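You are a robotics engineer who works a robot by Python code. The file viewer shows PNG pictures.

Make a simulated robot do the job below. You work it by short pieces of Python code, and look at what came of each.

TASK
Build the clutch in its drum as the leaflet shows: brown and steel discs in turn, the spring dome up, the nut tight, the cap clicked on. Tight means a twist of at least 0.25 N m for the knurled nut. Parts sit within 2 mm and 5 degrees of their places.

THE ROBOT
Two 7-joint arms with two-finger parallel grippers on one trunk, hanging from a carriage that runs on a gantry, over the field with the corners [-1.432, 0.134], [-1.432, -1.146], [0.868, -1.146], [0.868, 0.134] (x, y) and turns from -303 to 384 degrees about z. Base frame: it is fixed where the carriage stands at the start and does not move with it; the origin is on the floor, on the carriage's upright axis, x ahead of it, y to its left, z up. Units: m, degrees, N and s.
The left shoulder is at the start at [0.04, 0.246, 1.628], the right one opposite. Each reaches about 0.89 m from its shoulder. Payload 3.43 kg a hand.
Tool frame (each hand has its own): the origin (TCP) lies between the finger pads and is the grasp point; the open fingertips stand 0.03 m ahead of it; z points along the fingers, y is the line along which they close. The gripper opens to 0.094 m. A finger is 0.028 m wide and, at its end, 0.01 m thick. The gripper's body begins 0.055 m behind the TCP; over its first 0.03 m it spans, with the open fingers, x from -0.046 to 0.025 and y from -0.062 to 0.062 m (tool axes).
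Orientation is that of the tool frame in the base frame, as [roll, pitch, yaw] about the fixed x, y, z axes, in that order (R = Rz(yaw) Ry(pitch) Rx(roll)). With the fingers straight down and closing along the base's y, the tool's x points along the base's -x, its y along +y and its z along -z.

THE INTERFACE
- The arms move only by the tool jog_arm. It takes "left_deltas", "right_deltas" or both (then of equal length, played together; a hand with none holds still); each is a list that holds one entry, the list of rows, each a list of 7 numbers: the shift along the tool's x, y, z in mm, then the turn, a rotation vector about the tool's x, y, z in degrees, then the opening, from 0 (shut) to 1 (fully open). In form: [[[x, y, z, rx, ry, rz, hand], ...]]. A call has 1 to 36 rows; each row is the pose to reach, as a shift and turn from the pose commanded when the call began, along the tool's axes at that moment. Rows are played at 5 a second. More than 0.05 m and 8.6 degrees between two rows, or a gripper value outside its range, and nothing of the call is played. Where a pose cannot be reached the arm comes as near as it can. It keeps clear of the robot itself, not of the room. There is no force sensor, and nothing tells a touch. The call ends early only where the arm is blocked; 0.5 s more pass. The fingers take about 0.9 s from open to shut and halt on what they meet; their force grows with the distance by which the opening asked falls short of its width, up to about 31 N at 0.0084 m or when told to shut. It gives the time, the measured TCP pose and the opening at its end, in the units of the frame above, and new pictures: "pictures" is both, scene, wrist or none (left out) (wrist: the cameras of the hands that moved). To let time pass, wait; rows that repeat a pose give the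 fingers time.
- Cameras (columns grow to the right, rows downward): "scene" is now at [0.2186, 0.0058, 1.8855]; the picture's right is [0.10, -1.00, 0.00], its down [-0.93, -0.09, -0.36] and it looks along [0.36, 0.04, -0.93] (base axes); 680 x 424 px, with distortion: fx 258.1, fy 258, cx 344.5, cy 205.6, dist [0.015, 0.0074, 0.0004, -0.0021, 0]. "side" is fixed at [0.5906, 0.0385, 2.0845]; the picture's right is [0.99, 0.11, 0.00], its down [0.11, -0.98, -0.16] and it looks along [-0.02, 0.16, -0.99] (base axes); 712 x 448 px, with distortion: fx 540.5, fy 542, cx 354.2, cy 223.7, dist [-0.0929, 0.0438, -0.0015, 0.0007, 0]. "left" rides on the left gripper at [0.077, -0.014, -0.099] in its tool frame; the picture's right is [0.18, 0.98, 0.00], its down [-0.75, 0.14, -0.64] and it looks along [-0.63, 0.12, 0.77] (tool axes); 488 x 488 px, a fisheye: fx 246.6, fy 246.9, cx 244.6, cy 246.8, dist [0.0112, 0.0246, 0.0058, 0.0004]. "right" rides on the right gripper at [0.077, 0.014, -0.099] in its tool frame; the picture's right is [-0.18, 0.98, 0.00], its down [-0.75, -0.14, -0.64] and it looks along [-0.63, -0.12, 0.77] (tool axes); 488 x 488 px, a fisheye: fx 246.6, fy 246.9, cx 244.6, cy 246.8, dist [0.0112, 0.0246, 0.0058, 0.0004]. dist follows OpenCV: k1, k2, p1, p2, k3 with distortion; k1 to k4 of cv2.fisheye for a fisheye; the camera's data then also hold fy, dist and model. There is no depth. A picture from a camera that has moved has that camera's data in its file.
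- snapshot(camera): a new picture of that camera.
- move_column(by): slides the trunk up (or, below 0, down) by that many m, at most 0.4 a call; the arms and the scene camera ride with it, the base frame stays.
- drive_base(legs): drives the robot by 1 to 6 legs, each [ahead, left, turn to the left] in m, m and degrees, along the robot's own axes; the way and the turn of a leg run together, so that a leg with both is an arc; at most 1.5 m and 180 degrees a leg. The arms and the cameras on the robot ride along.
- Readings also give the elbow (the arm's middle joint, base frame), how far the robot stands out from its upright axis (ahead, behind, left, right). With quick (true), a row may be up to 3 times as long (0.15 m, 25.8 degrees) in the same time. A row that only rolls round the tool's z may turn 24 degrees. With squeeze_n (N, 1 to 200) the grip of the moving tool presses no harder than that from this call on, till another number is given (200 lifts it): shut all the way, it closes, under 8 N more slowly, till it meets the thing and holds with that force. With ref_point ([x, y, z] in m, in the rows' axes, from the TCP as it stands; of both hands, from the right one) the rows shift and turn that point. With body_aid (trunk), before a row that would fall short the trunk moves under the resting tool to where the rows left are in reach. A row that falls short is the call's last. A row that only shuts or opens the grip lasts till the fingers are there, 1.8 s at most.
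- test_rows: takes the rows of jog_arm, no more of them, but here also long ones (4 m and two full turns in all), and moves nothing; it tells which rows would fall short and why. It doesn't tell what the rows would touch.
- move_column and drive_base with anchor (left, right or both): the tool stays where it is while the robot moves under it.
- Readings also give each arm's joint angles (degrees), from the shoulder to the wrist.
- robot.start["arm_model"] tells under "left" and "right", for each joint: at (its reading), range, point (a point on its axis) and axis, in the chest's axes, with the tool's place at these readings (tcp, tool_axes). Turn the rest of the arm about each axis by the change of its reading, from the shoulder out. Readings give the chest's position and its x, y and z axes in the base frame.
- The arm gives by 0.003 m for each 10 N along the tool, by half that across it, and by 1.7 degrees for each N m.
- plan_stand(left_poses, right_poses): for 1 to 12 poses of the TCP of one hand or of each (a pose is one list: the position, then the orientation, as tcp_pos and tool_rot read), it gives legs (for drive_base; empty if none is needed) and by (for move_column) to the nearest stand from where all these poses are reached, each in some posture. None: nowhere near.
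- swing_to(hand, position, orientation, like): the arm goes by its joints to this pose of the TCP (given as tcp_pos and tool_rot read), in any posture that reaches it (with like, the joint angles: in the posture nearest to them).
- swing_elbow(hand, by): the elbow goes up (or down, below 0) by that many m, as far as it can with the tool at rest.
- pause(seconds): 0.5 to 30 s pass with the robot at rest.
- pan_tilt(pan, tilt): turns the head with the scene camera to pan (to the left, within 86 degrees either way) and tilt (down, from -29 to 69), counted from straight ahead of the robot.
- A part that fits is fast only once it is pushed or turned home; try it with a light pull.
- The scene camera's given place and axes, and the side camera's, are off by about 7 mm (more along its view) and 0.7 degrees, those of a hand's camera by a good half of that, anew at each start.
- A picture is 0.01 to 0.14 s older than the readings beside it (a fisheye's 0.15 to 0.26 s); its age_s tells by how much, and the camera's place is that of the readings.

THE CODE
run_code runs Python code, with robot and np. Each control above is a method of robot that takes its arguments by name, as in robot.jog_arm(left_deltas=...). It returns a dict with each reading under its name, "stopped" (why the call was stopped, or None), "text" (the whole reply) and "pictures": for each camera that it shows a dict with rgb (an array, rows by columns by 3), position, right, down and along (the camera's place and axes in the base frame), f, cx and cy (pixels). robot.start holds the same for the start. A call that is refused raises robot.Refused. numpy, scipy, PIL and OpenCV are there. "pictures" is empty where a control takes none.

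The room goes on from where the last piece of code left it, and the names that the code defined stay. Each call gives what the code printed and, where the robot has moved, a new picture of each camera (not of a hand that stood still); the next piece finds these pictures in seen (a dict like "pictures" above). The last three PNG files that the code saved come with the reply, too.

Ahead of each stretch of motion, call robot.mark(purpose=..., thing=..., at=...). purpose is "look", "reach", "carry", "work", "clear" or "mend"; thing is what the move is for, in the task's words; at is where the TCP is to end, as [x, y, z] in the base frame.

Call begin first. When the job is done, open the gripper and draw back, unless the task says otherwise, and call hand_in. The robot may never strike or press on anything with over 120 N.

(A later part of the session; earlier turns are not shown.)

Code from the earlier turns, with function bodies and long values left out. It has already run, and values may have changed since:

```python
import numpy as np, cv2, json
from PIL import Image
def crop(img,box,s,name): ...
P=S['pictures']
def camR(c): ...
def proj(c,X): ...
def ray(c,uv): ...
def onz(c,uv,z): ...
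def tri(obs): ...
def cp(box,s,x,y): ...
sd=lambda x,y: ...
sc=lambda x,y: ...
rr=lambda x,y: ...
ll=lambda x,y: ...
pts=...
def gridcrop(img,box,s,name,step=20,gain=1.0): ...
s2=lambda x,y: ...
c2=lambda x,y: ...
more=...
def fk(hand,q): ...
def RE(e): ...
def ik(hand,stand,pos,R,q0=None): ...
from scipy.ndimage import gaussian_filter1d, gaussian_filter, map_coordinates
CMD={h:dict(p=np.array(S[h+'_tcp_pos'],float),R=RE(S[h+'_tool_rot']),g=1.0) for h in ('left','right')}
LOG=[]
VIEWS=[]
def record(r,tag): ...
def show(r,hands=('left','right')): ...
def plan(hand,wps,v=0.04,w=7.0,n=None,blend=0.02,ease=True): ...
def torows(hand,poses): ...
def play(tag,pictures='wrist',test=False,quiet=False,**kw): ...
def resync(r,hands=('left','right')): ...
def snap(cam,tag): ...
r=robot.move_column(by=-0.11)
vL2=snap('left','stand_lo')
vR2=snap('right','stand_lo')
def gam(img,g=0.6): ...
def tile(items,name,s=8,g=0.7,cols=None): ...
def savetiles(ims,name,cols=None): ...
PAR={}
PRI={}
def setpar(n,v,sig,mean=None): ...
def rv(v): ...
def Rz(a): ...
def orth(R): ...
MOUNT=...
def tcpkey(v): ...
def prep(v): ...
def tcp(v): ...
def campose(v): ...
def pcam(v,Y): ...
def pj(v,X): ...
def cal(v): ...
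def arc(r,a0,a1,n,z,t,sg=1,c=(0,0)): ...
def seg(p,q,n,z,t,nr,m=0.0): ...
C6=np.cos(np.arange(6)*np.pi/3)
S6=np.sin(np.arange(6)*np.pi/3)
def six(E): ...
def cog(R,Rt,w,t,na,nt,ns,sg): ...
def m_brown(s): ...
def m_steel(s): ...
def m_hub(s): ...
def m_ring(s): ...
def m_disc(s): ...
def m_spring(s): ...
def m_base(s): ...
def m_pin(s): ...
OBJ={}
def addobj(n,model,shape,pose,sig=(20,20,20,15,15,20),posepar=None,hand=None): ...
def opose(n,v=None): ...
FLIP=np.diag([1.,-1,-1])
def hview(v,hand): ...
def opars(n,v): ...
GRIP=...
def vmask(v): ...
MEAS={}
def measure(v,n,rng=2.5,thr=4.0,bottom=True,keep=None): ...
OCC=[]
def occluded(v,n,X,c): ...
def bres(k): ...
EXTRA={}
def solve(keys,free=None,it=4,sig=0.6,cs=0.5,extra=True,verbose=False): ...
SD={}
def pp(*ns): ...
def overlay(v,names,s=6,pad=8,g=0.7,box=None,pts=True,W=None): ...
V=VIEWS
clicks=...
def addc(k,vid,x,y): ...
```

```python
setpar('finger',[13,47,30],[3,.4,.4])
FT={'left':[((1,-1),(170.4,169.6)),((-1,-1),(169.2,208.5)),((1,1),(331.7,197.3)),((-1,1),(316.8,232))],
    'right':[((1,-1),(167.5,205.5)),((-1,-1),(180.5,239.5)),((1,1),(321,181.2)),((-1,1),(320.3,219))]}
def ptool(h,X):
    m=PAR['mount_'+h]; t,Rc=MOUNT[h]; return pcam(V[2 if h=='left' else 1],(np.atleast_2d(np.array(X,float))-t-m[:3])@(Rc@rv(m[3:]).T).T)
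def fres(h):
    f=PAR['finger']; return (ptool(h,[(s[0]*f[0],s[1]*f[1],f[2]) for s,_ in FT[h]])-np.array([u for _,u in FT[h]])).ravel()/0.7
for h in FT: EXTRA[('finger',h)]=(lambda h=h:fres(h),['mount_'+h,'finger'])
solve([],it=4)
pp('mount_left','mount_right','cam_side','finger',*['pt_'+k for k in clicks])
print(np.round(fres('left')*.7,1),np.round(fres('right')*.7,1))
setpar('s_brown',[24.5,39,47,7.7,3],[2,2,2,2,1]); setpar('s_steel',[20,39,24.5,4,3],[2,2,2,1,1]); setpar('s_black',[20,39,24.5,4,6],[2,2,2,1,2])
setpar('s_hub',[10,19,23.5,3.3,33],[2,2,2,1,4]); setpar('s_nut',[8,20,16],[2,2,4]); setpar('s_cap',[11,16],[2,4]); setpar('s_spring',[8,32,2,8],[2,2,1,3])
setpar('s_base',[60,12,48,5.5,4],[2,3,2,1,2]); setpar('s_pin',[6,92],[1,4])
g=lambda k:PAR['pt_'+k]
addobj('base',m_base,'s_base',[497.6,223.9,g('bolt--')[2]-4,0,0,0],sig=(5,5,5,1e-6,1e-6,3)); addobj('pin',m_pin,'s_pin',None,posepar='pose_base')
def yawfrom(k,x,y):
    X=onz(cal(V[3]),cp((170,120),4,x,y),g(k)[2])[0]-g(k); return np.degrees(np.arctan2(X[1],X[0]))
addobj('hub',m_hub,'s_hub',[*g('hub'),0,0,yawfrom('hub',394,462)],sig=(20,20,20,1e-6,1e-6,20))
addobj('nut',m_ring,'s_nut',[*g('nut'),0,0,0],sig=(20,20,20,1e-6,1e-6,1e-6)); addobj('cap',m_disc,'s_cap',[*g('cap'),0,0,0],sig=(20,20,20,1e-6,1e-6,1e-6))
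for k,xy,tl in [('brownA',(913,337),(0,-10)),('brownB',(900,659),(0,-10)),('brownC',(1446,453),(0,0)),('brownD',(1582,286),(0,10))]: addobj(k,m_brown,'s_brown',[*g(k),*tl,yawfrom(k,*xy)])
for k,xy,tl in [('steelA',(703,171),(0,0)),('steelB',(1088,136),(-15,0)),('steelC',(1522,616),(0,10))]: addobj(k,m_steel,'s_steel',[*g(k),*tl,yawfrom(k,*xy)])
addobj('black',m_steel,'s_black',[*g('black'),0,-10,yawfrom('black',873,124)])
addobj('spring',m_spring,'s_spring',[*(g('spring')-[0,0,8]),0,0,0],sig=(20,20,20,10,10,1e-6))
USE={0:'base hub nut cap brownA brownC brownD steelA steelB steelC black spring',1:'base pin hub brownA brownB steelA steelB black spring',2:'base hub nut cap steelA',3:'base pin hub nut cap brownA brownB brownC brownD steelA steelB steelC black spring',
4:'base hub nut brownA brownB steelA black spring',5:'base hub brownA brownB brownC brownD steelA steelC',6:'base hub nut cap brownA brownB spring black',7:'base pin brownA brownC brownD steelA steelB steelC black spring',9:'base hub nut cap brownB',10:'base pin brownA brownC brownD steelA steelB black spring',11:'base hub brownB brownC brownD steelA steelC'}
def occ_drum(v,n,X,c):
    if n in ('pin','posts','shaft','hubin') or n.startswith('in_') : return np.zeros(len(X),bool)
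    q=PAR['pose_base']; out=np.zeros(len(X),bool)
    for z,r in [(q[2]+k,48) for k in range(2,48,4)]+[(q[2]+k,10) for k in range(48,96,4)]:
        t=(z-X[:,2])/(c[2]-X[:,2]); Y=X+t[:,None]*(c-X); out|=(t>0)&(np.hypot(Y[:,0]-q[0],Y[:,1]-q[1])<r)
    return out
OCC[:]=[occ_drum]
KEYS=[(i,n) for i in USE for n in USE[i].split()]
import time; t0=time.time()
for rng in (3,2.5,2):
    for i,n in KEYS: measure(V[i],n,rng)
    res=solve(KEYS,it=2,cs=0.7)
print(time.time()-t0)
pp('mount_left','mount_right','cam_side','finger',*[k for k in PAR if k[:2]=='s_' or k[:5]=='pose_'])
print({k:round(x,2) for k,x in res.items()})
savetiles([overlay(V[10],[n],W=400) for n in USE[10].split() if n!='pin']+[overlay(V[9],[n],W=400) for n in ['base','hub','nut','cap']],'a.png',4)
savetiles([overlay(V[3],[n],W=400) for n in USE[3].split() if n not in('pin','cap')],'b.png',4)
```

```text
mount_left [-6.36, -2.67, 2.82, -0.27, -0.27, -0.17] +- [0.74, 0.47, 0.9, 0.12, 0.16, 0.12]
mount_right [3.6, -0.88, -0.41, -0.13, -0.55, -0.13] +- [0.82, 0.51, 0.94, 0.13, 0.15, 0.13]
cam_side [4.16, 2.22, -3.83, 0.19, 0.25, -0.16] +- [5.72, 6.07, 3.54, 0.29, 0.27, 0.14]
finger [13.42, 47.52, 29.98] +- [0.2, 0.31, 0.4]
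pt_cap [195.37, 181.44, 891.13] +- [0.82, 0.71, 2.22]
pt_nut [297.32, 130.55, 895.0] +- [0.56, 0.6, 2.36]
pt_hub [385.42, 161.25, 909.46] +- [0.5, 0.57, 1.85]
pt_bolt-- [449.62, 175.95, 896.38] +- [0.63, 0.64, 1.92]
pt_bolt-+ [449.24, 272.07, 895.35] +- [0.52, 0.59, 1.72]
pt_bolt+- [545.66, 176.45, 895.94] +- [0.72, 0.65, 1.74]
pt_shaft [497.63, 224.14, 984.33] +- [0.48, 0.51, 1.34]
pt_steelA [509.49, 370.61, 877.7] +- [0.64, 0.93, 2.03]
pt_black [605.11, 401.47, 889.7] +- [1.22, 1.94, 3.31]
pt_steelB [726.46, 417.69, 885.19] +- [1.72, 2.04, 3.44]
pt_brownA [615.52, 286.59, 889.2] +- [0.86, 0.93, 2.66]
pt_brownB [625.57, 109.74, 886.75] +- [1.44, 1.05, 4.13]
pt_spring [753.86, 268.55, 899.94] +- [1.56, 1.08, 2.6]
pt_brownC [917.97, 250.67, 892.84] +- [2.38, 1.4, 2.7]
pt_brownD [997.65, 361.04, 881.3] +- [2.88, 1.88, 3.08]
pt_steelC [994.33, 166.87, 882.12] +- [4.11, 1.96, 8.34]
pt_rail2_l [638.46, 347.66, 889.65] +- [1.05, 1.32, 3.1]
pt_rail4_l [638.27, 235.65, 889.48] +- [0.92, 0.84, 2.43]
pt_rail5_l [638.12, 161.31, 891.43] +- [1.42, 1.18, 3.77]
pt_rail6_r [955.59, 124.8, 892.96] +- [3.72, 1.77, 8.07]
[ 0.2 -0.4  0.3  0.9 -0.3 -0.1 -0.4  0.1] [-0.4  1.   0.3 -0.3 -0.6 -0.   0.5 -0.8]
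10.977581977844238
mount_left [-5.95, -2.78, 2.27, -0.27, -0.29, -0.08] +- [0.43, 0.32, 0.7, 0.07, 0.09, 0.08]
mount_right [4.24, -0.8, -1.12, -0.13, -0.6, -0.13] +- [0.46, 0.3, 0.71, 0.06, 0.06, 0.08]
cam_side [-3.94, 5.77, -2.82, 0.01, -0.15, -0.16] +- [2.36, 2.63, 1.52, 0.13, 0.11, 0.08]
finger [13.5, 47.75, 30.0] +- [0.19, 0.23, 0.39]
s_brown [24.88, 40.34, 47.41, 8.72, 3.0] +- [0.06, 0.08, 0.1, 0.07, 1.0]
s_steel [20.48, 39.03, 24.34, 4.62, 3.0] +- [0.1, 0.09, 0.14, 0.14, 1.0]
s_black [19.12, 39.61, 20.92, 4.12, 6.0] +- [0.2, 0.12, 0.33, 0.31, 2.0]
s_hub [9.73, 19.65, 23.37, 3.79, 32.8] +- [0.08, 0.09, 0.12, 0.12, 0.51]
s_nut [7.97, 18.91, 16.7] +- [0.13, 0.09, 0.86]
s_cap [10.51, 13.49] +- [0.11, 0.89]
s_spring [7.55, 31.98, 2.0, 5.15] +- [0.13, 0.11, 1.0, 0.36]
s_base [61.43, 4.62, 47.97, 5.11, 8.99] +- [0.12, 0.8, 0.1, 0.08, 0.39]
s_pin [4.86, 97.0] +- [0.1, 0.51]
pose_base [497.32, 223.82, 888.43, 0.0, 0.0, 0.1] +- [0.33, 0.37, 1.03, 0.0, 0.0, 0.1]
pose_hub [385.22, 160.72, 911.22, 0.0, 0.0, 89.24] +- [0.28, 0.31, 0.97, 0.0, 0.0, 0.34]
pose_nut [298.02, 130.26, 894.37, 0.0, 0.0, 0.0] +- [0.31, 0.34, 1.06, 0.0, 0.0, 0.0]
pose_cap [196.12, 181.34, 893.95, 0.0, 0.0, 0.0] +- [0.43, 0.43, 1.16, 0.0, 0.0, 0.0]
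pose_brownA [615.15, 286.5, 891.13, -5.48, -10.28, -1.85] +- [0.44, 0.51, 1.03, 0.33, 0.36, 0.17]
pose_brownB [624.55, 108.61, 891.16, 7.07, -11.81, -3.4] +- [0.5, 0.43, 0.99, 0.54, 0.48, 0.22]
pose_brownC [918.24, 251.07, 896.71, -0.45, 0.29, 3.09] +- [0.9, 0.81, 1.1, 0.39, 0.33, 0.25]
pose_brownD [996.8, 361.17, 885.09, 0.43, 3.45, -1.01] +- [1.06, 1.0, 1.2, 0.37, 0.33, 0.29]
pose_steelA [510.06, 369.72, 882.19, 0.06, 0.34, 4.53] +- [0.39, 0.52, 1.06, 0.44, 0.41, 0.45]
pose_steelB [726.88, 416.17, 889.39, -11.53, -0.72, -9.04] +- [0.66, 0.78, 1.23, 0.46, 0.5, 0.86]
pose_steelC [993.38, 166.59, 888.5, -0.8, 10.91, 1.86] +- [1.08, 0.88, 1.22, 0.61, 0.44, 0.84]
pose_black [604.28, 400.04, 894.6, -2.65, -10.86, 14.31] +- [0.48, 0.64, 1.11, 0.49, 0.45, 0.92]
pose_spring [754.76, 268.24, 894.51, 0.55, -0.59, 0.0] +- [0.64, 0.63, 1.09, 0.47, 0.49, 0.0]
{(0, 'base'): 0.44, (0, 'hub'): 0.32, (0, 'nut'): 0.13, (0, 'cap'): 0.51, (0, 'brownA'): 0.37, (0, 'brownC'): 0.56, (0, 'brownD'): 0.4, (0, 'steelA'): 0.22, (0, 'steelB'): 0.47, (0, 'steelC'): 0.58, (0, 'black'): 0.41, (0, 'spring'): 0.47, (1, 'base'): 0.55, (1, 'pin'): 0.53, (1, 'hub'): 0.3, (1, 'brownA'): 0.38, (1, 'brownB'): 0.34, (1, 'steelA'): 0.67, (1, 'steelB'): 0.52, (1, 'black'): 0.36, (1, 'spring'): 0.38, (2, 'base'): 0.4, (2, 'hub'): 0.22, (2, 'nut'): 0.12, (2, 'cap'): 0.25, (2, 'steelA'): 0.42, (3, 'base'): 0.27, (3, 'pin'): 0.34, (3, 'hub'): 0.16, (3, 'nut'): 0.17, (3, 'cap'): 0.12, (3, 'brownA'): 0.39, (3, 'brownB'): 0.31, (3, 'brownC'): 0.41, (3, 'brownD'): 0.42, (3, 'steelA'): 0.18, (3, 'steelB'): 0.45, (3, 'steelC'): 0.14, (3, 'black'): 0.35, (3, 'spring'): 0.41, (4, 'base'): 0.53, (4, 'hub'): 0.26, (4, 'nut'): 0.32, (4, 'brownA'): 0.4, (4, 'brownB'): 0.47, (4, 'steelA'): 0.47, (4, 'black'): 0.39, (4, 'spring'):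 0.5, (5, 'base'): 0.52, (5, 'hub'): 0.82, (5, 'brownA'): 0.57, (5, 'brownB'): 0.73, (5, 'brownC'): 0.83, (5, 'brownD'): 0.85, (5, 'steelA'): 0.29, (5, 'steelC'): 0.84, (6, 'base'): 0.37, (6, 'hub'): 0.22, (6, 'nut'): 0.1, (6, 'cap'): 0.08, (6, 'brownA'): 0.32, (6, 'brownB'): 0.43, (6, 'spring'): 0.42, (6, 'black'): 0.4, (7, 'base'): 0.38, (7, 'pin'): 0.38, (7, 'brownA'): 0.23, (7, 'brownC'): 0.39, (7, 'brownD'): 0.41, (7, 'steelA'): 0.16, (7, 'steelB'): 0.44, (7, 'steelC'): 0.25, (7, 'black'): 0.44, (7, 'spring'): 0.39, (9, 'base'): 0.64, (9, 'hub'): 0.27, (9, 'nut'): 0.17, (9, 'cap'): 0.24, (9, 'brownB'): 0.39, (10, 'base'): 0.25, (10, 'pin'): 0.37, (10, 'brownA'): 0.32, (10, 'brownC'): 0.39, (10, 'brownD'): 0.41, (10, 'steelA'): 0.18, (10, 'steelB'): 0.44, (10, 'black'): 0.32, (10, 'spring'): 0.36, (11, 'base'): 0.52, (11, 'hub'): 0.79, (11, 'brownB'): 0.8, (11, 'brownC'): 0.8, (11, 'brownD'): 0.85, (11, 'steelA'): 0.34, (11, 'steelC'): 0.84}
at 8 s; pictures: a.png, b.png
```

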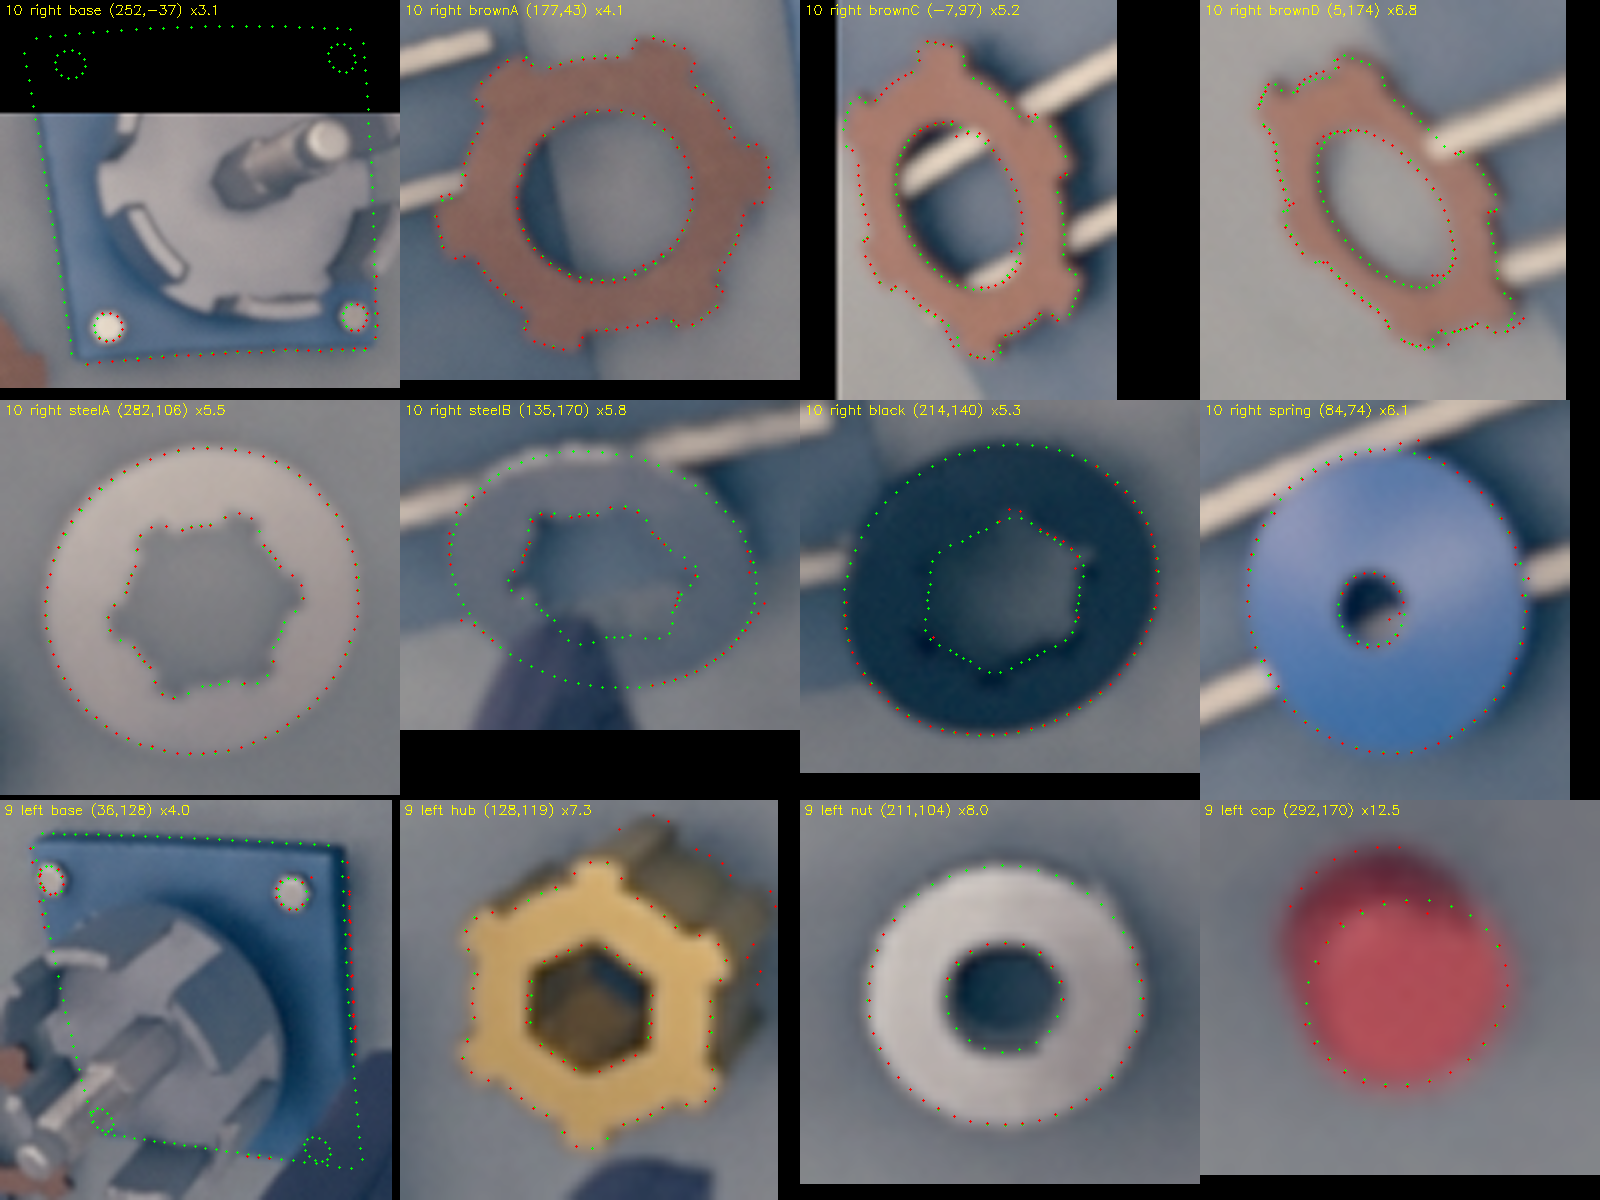

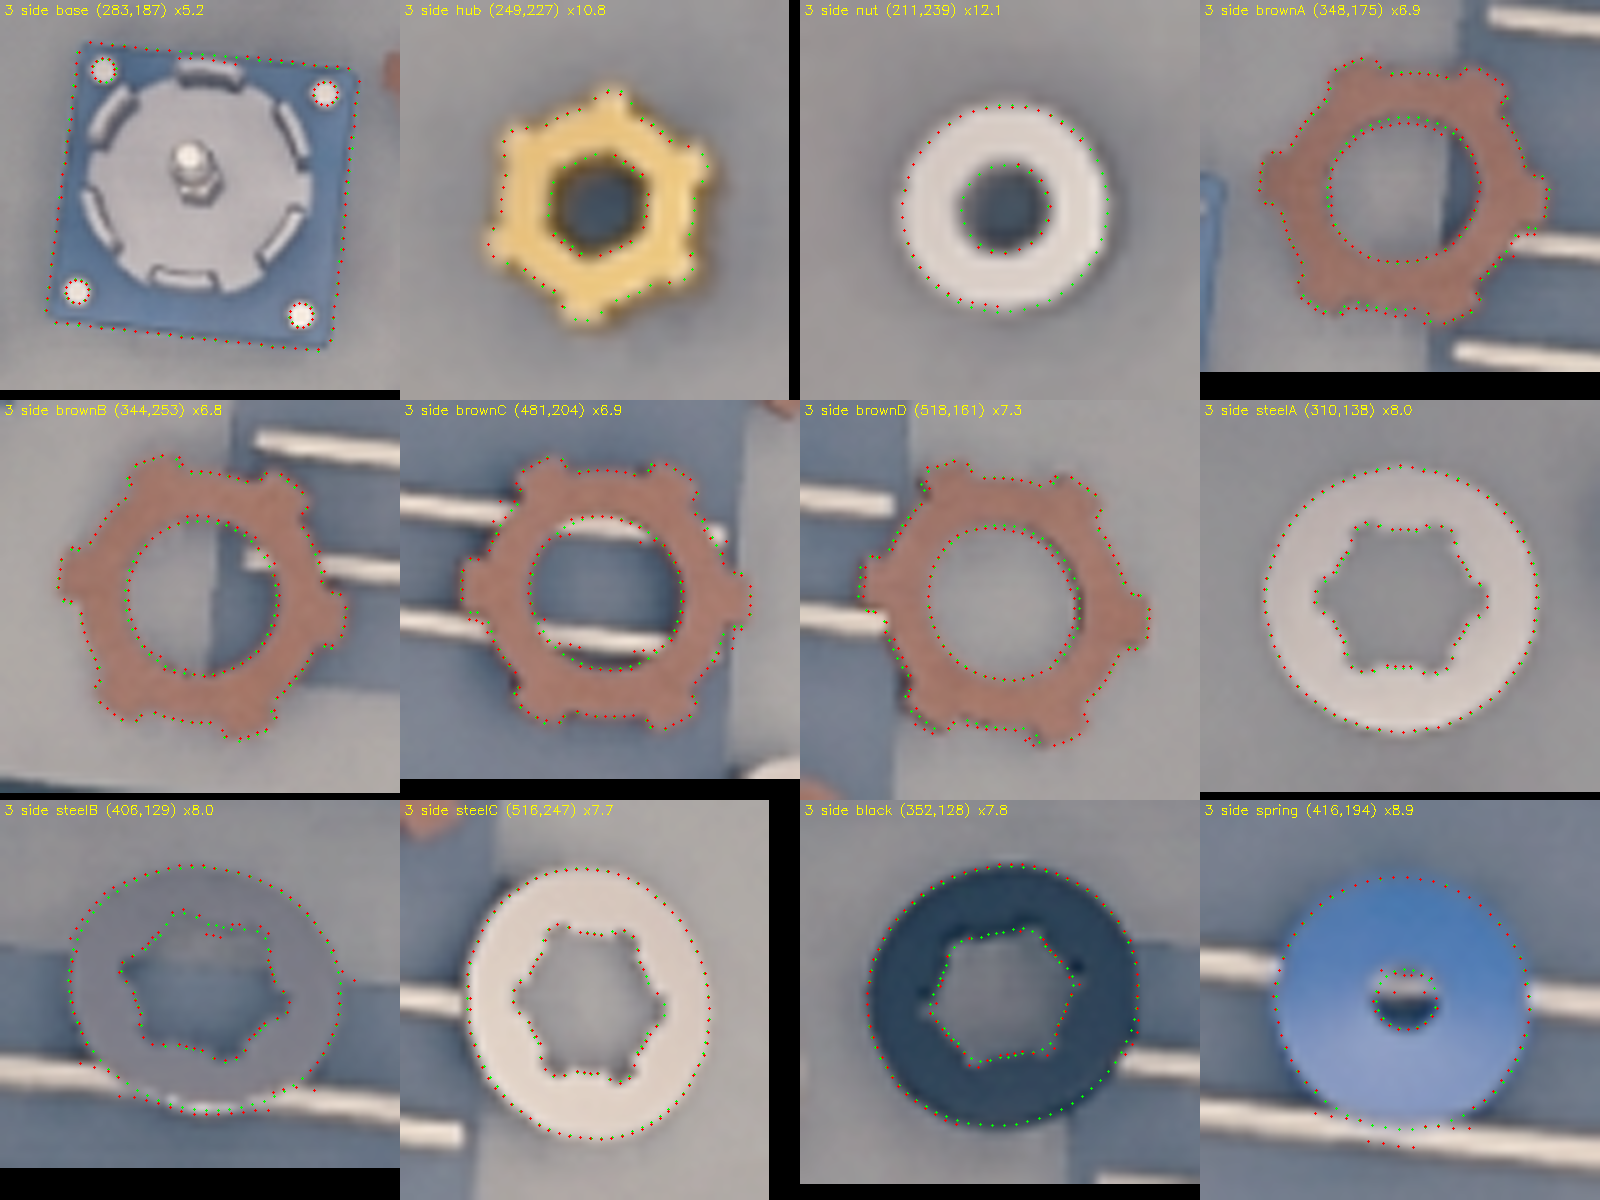

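```python
def m_bolts(s):
    return np.vstack([arc(s[1],0,2*np.pi,16,0.,3.,1,(s[0]*a,s[0]*b)) for a in (1,-1) for b in (1,-1)])
setpar('s_bolts',[48,5.1],[1,1]); setpar('s_pin',[4.9,88],[1,4])
PAR['pose_base'][2]+=9; setpar('pose_base',PAR['pose_base'],(5,5,5,1e-6,1e-6,3))
OBJ['base'].update(model=m_bolts,shape='s_bolts')
def occ_drum(v,n,X,c):
    if n in ('pin','posts','shaft') or n.startswith('in_') : return np.zeros(len(X),bool)
    q=PAR['pose_base']; out=np.zeros(len(X),bool)
    for z,r in [(q[2]+k,48) for k in range(2,42,4)]+[(q[2]+k,10) for k in range(42,90,4)]:
        t=(z-X[:,2])/(c[2]-X[:,2]); Y=X+t[:,None]*(c-X); out|=(t>0)&(np.hypot(Y[:,0]-q[0],Y[:,1]-q[1])<r)
    return out
OCC[:]=[occ_drum]
for k in list(EXTRA):
    if k[0]=='click': del EXTRA[k]
KEYS=[k for k in KEYS if k[0] not in (5,11)]
setpar('s_brown',[24.9,40,47,8.5,4],[2,2,2,2,1])
for rng in (2,1.5,1.5):
    for i,n in KEYS: measure(V[i],n,rng)
    res=solve(KEYS,it=2,cs=0.4)
pp('mount_left','mount_right','finger',*[k for k in PAR if k[:2]=='s_' or k[:5]=='pose_'])
B=PAR['pose_base']
def T3(*o):
    X,r=tri([(cal(V[i]),np.array(u,float)) for i,u in o]); d=X-B[:3]
    print(np.round(X,1),'r %.1f a %.1f'%(np.hypot(d[0],d[1]),np.degrees(np.arctan2(d[1],d[0]))),r)
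T3((6,(105,187)),(9,(71,226.8)),(7,(315,64.3)),(10,(344.5,64)))
T3((6,(99.5,136.7)),(9,(64.8,167)),(1,(354.3,86.5)))
T3((6,(122.5,152)),(9,(84.5,187)),(7,(338.5,15)))
def toolray(h,uv):
    m=PAR['mount_'+h]; t,Rc=MOUNT[h]; v=V[2 if h=='left' else 1]; R=Rc@rv(m[3:]).T
    w={k:v[k] for k in ('f','fy','cx','cy','dist','model')}; w.update(position=t+m[:3],right=R[0],down=R[1],along=R[2]); return w['position'],ray(w,uv)
c,d=toolray('left',[(170.4,169.6),(160,167.7),(155,169.5),(150,175),(141,189),(129.5,191),(122,200),(100,230),(90,245)])
print(np.round(c+d*((13.5-c[0])/d[:,0])[:,None],1))
def rect(v,z,cx,cy,half,s=5,g=0.7):
    xs=cx+(np.arange(int(2*half*s))+.5)/s-half; ys=cy+half-(np.arange(int(2*half*s))+.5)/s
    Xg,Yg=np.meshgrid(xs,ys); u=pj(v,np.c_[Xg.ravel(),Yg.ravel(),np.full(Xg.size,z)]).reshape(*Xg.shape,2).astype(np.float32)
    im=cv2.remap(gam(v['rgb'],g),u[...,0],u[...,1],cv2.INTER_CUBIC)
    for k in range(-int(half//10)*10,int(half)+1,10):
        X=int((k+half)*s); cv2.line(im,(X,0),(X,6),(0,255,0),1); cv2.line(im,(0,X),(6,X),(0,255,0),1)
    cv2.drawMarker(im,(int(half*s),int(half*s)),(0,255,0),cv2.MARKER_CROSS,9,1)
    cv2.putText(im,'%d %s z=%.0f'%(v['id'],v['name'],z),(10,22),0,0.45,(255,255,0),1)
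    return im
savetiles([rect(V[i],902,B[0],B[1],54) for i in (3,7,10,1,6,9)],'a.png',3)
```

```text
mount_left [-5.93, -2.72, 2.25, -0.26, -0.29, -0.09] +- [0.46, 0.33, 0.71, 0.07, 0.09, 0.09]
mount_right [4.31, -0.54, -1.28, -0.08, -0.6, -0.07] +- [0.49, 0.31, 0.73, 0.06, 0.07, 0.08]
finger [13.51, 47.78, 30.0] +- [0.19, 0.23, 0.39]
s_brown [25.02, 40.35, 47.42, 8.61, 4.0] +- [0.07, 0.09, 0.11, 0.08, 1.0]
s_steel [20.46, 39.1, 24.36, 4.61, 3.0] +- [0.11, 0.1, 0.15, 0.15, 1.0]
s_black [19.34, 39.62, 21.07, 4.18, 6.0] +- [0.23, 0.13, 0.39, 0.35, 2.0]
s_hub [9.79, 19.71, 23.42, 3.82, 32.84] +- [0.09, 0.1, 0.12, 0.13, 0.53]
s_nut [8.03, 18.91, 16.91] +- [0.14, 0.1, 0.92]
s_cap [10.54, 13.47] +- [0.12, 0.91]
s_spring [7.71, 31.86, 2.0, 5.31] +- [0.14, 0.12, 1.0, 0.4]
s_base [61.43, 4.62, 47.97, 5.11, 8.99] +- [0.12, 0.8, 0.1, 0.08, 0.39]
s_pin [4.78, 88.59] +- [0.11, 0.53]
pose_base [497.51, 223.76, 897.16, 0.0, 0.0, 0.13] +- [0.34, 0.37, 1.03, 0.0, 0.0, 0.11]
pose_hub [385.24, 160.82, 910.75, 0.0, 0.0, 89.23] +- [0.29, 0.31, 1.0, 0.0, 0.0, 0.35]
pose_nut [297.86, 130.33, 894.12, 0.0, 0.0, 0.0] +- [0.31, 0.35, 1.09, 0.0, 0.0, 0.0]
pose_cap [195.83, 181.48, 893.57, 0.0, 0.0, 0.0] +- [0.44, 0.44, 1.21, 0.0, 0.0, 0.0]
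pose_brownA [615.17, 286.48, 891.17, -5.87, -10.25, -1.89] +- [0.45, 0.52, 1.07, 0.37, 0.38, 0.18]
pose_brownB [625.02, 108.74, 890.8, 6.12, -11.34, -3.65] +- [0.52, 0.44, 1.02, 0.6, 0.56, 0.24]
pose_brownC [918.52, 250.21, 896.88, -0.25, 0.36, 2.96] +- [0.94, 0.84, 1.14, 0.44, 0.35, 0.28]
pose_brownD [996.93, 360.1, 885.77, 0.3, 3.06, -1.23] +- [1.12, 1.03, 1.26, 0.4, 0.35, 0.33]
pose_steelA [509.99, 369.94, 881.42, 0.12, 0.26, 4.55] +- [0.4, 0.54, 1.11, 0.47, 0.44, 0.5]
pose_steelB [727.29, 415.95, 889.46, -12.09, -0.48, -9.04] +- [0.69, 0.81, 1.29, 0.48, 0.53, 0.91]
pose_steelC [993.54, 165.55, 888.97, -1.32, 10.56, 1.49] +- [1.14, 0.91, 1.26, 0.68, 0.51, 0.89]
pose_black [604.56, 400.12, 894.37, -2.89, -10.81, 14.75] +- [0.5, 0.67, 1.15, 0.53, 0.49, 1.05]
pose_spring [754.8, 267.97, 894.73, 0.25, -1.02, 0.0] +- [0.66, 0.65, 1.13, 0.5, 0.52, 0.0]
s_bolts [47.97, 5.2] +- [0.09, 0.07]
[496.5 267.9 942.9] r 44.2 a 91.3 [array([0.3, 0.6]), array([0.2, 0.3]), array([-0.2, -0.4]), array([-0.7, -0.6])]
[499.3 185.3 932.4] r 38.5 a -87.4 [array([3.4, 1. ]), array([-3.6, -0.6]), array([-0.3,  0.7])]
[459.1 201.9 946. ] r 44.1 a -150.4 [array([0. , 0.6]), array([ 0.2, -0.2]), array([-0.3, -0.5])]
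[[ 13.5 -47.8  29.6]
 [ 13.5 -54.2  30.5]
 [ 13.5 -56.2  27.4]
 [ 13.5 -56.6  19.8]
 [ 13.5 -55.9   3.7]
 [ 13.5 -60.7   0.6]
 [ 13.5 -60.9  -7.9]
 [ 13.5 -61.  -30.1]
 [ 13.5 -60.9 -38.8]]
at 8 s; pictures: a.png
```

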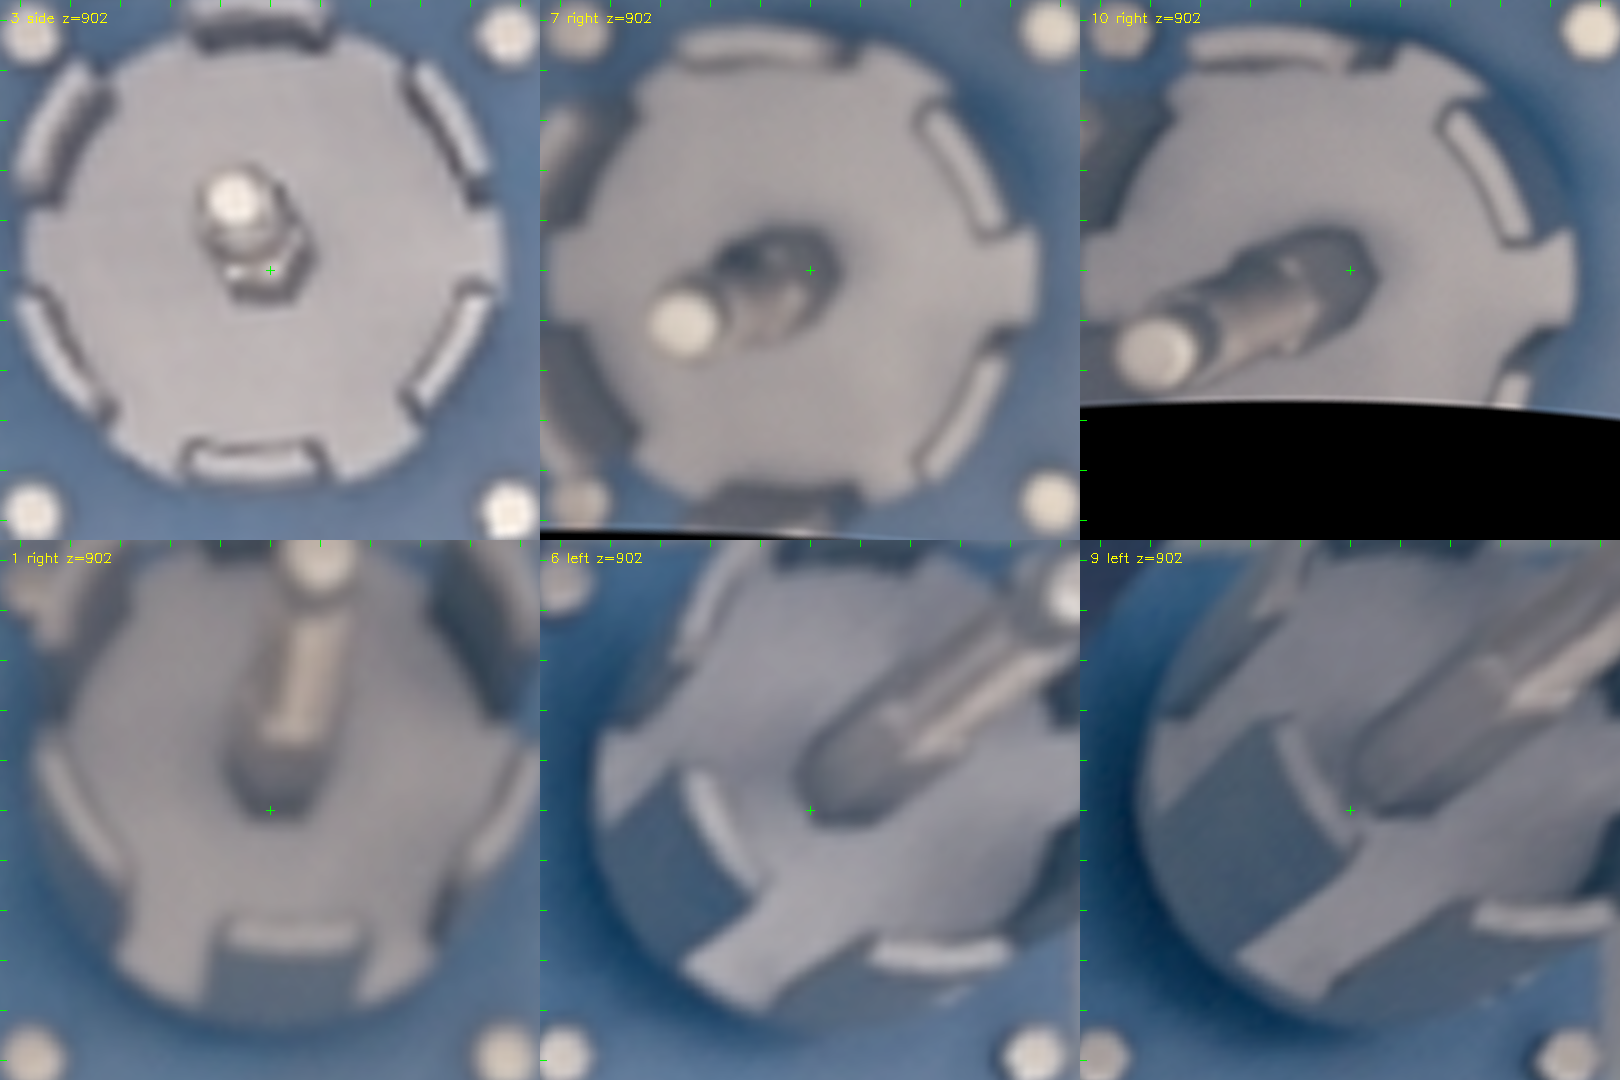

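```python
savetiles([rect(V[i],909,B[0],B[1],54) for i in (3,7,10,1,6,9)],'a.png',3)
savetiles([rect(V[i],944,B[0],B[1],54) for i in (3,7,10,1,6,9)],'b.png',3)
def side_rect(v,cx,cy,z0,z1,half,s=7,g=0.7):
    c,_=campose(v); d=np.array([cx-c[0],cy-c[1],0]); d/=np.linalg.norm(d); e=np.array([d[1],-d[0],0])
    a=(np.arange(int(2*half*s))+.5)/s-half; zs=z1-(np.arange(int((z1-z0)*s))+.5)/s
    A,Z=np.meshgrid(a,zs); X=np.array([cx,cy,0])+A.reshape(-1,1)*e+Z.reshape(-1,1)*np.array([0,0,1.])
    u=pj(v,X).reshape(*A.shape,2).astype(np.float32); im=cv2.remap(gam(v['rgb'],g),u[...,0],u[...,1],cv2.INTER_CUBIC)
    for z in range(int(z0//10+1)*10,int(z1),10):
        Y=int((z1-z)*s); cv2.line(im,(0,Y),(8,Y),(0,255,0),1); cv2.putText(im,str(z),(10,Y+4),0,0.4,(0,255,0),1)
    for k in range(-int(half//5)*5,int(half)+1,5): X_=int((k+half)*s); cv2.line(im,(X_,0),(X_,10 if k==0 else 5),(0,255,0),1)
    el=np.degrees(np.arctan2(c[2]-(z0+z1)/2,np.hypot(cx-c[0],cy-c[1])))
    cv2.putText(im,'%d el%.0f'%(v['id'],el),(40,22),0,0.45,(255,255,0),1)
    return im
savetiles([side_rect(V[i],B[0],B[1],890,1005,22) for i in (1,2,4,6,9)],'c.png')
```

```text
at 8 s; pictures: a.png, b.png, c.png
```

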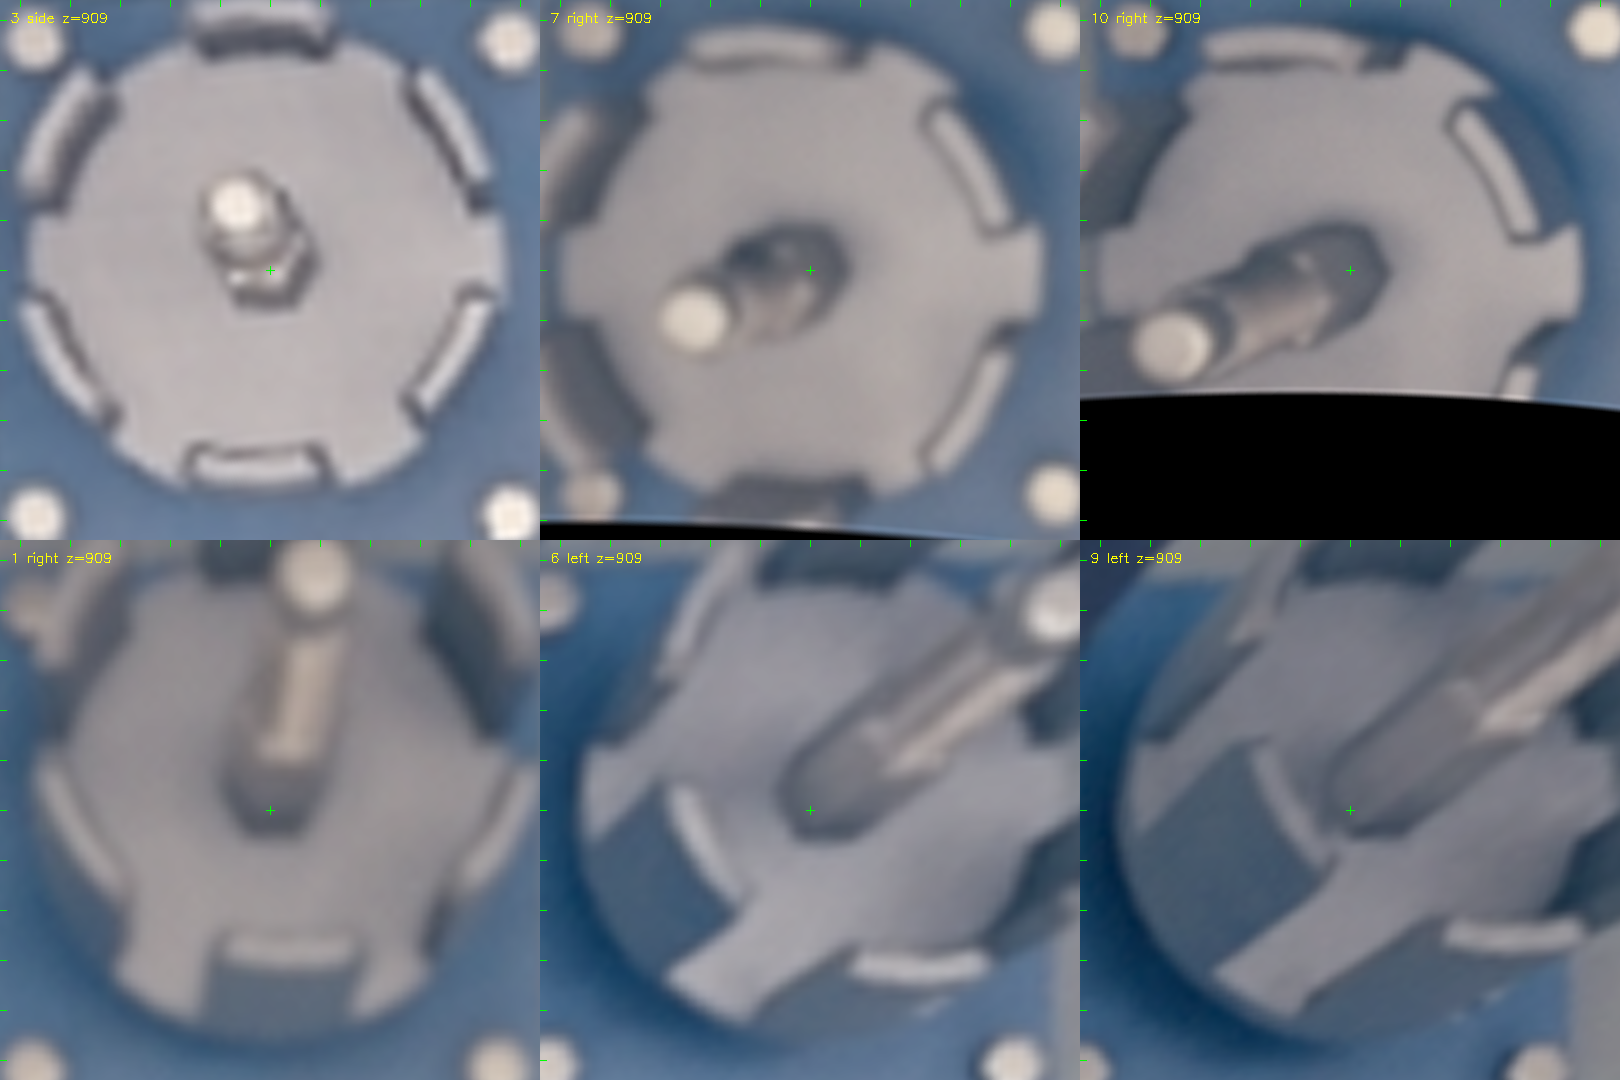

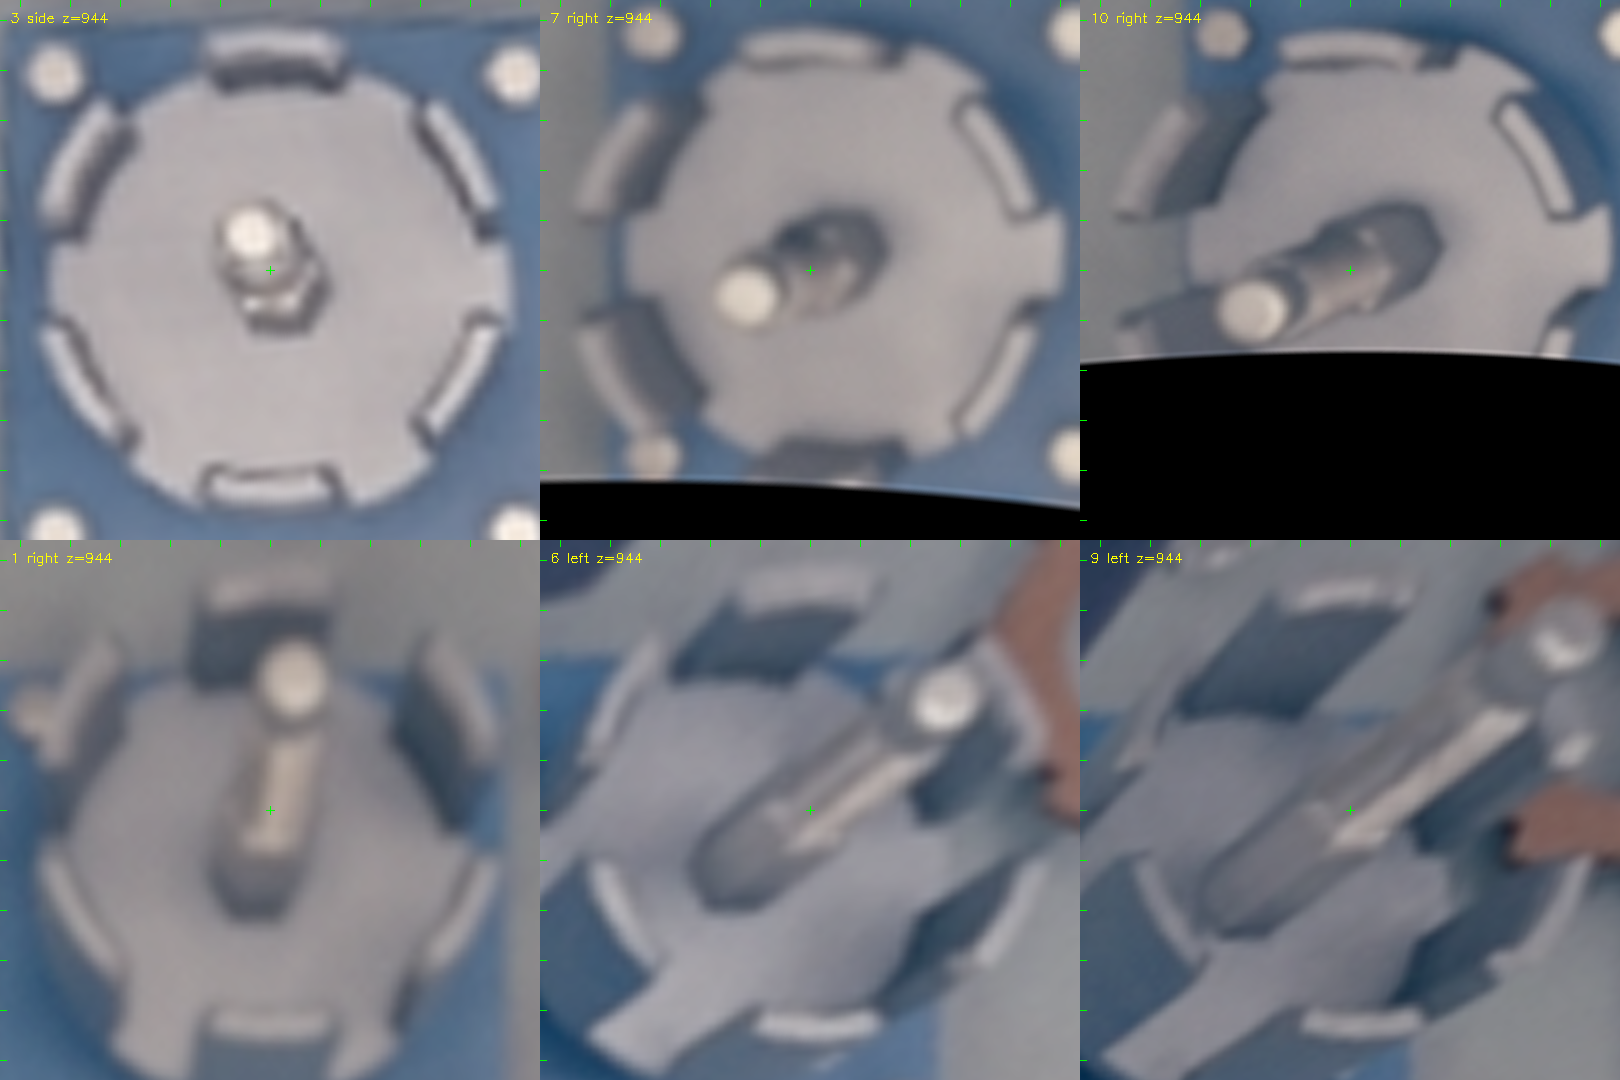

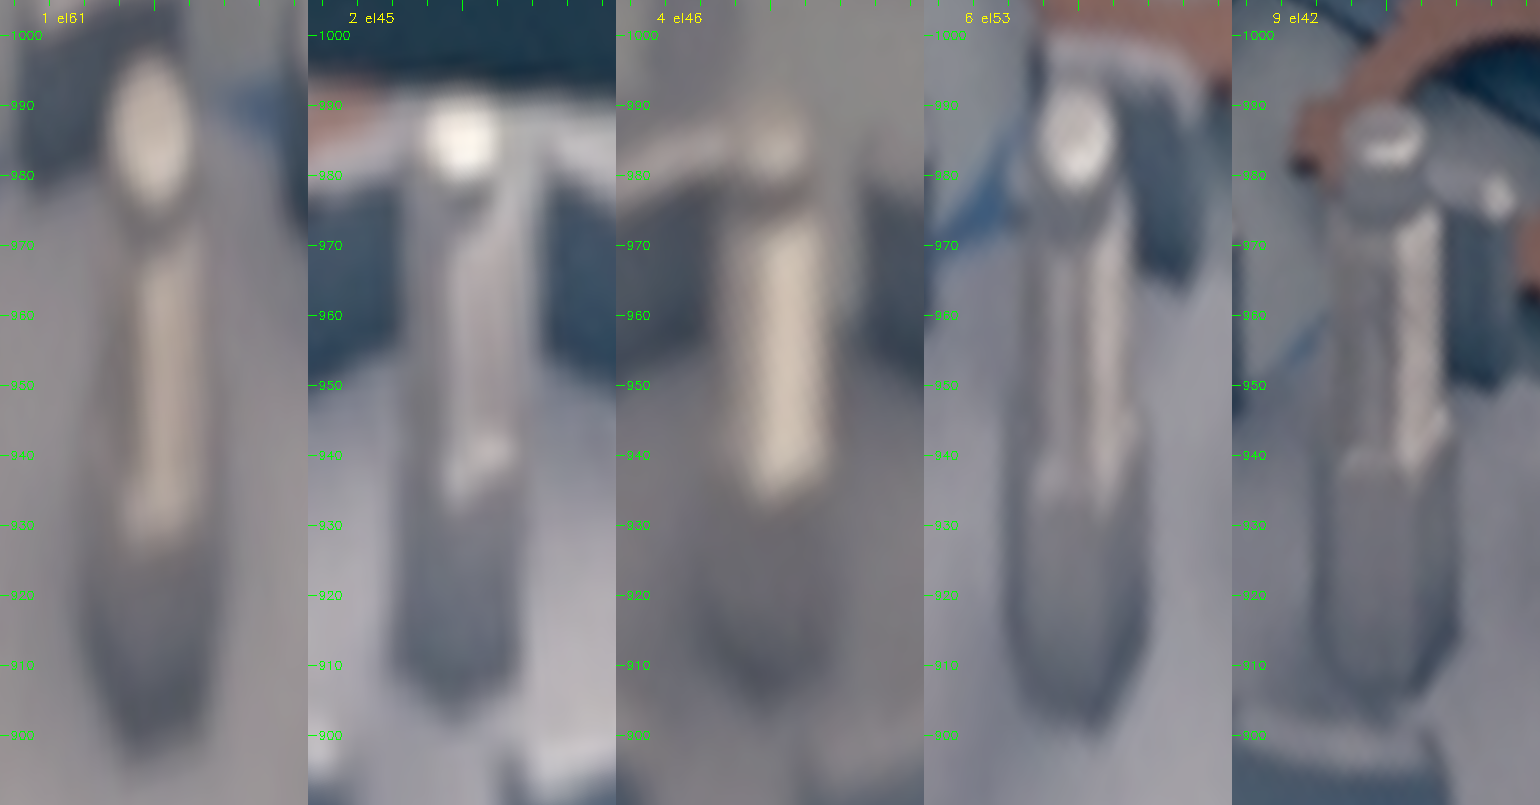

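```python
def RD(yaw): return RE([180,0,yaw])
def go(tag,pictures='wrist',squeeze_n=None,**kw):
    args={h+'_deltas':[torows(h,list(v)+[v[-1]]*(max(len(x) for x in kw.values())-len(v)))] for h,v in kw.items()}
    t=robot.test_rows(**args)['text']
    if 'short' in t and 'none' not in t.split('\n')[0] and 'no row' not in t:
        print('TEST:',t); return None
    ex={} if squeeze_n is None else dict(squeeze_n=squeeze_n)
    return play(tag,pictures=pictures,**kw,**ex)
H=PAR['pose_hub']
pl=plan('left',[((H[0]/1e3-0.01,H[1]/1e3,1.01),None,None),((H[0]/1e3,H[1]/1e3,0.968),RD(H[5]-180),0.70)],n=7,blend=0.04)
pr=plan('right',[((0.69,0.29,1.03),RD(-62),1.0)],n=7)
play('t',test=True,left=pl,right=pr)
print(np.round(torows('left',pl),1))
```

```text
right hand would fall short: row 3, 4, 5, 6, 7 (row 3: the arm would meet the robot's body; short by 0.017 m and 4.0 degrees; another posture of the arm reaches the last pose; with body_aid the robot looks for a place from which the rows are in reach)
[[  -1.3   -5.7    4.    -0.    -0.    -0.     1. ]
 [  -5.4  -22.6   15.8   -0.    -0.    -0.     1. ]
 [ -11.8  -49.4   34.6   -0.    -0.    -0.     1. ]
 [ -18.1  -76.5   55.1   -0.    -0.    -0.     1. ]
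 [ -21.4  -94.2   80.3   -0.     0.     0.6    0.9]
 [ -21.8 -100.4   99.8   -0.     0.     1.3    0.7]
 [ -21.8 -102.2  106.5   -0.     0.     1.6    0.7]]
at 8 s; pictures: scene, side
```

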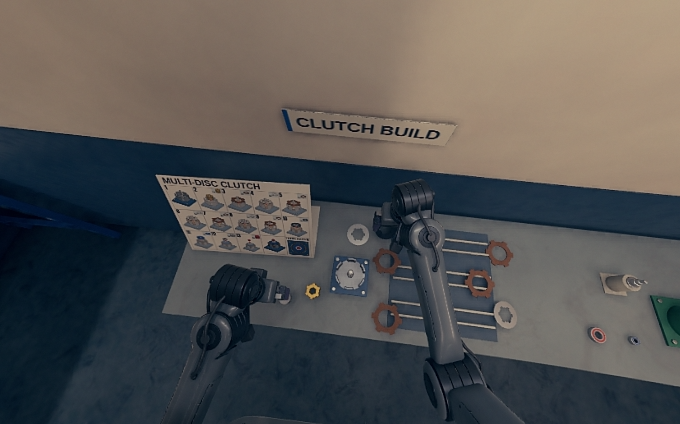

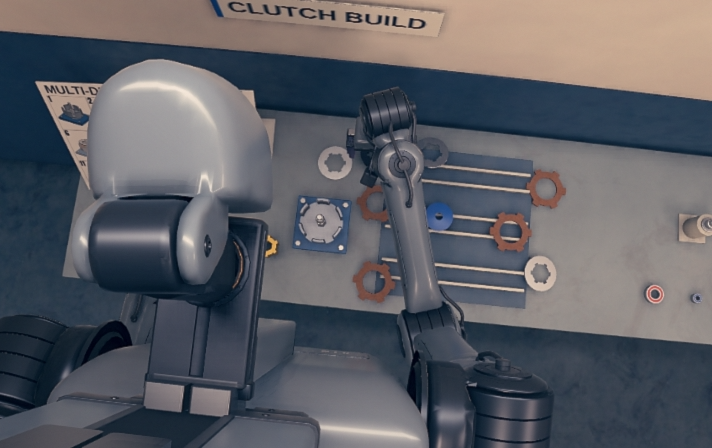

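```python
pr=plan('right',[((0.66,0.32,1.04),None,1.0),((0.69,0.29,1.02),RD(-62),1.0)],n=9)
play('t',test=True,left=pl,right=pr)
pr2=plan('right',[((0.69,0.30,1.02),None,1.0)],n=7)
play('t',test=True,left=pl,right=pr2)
```

```text
every row is in reach
every row is in reach
at 8 s; pictures: scene, side
```

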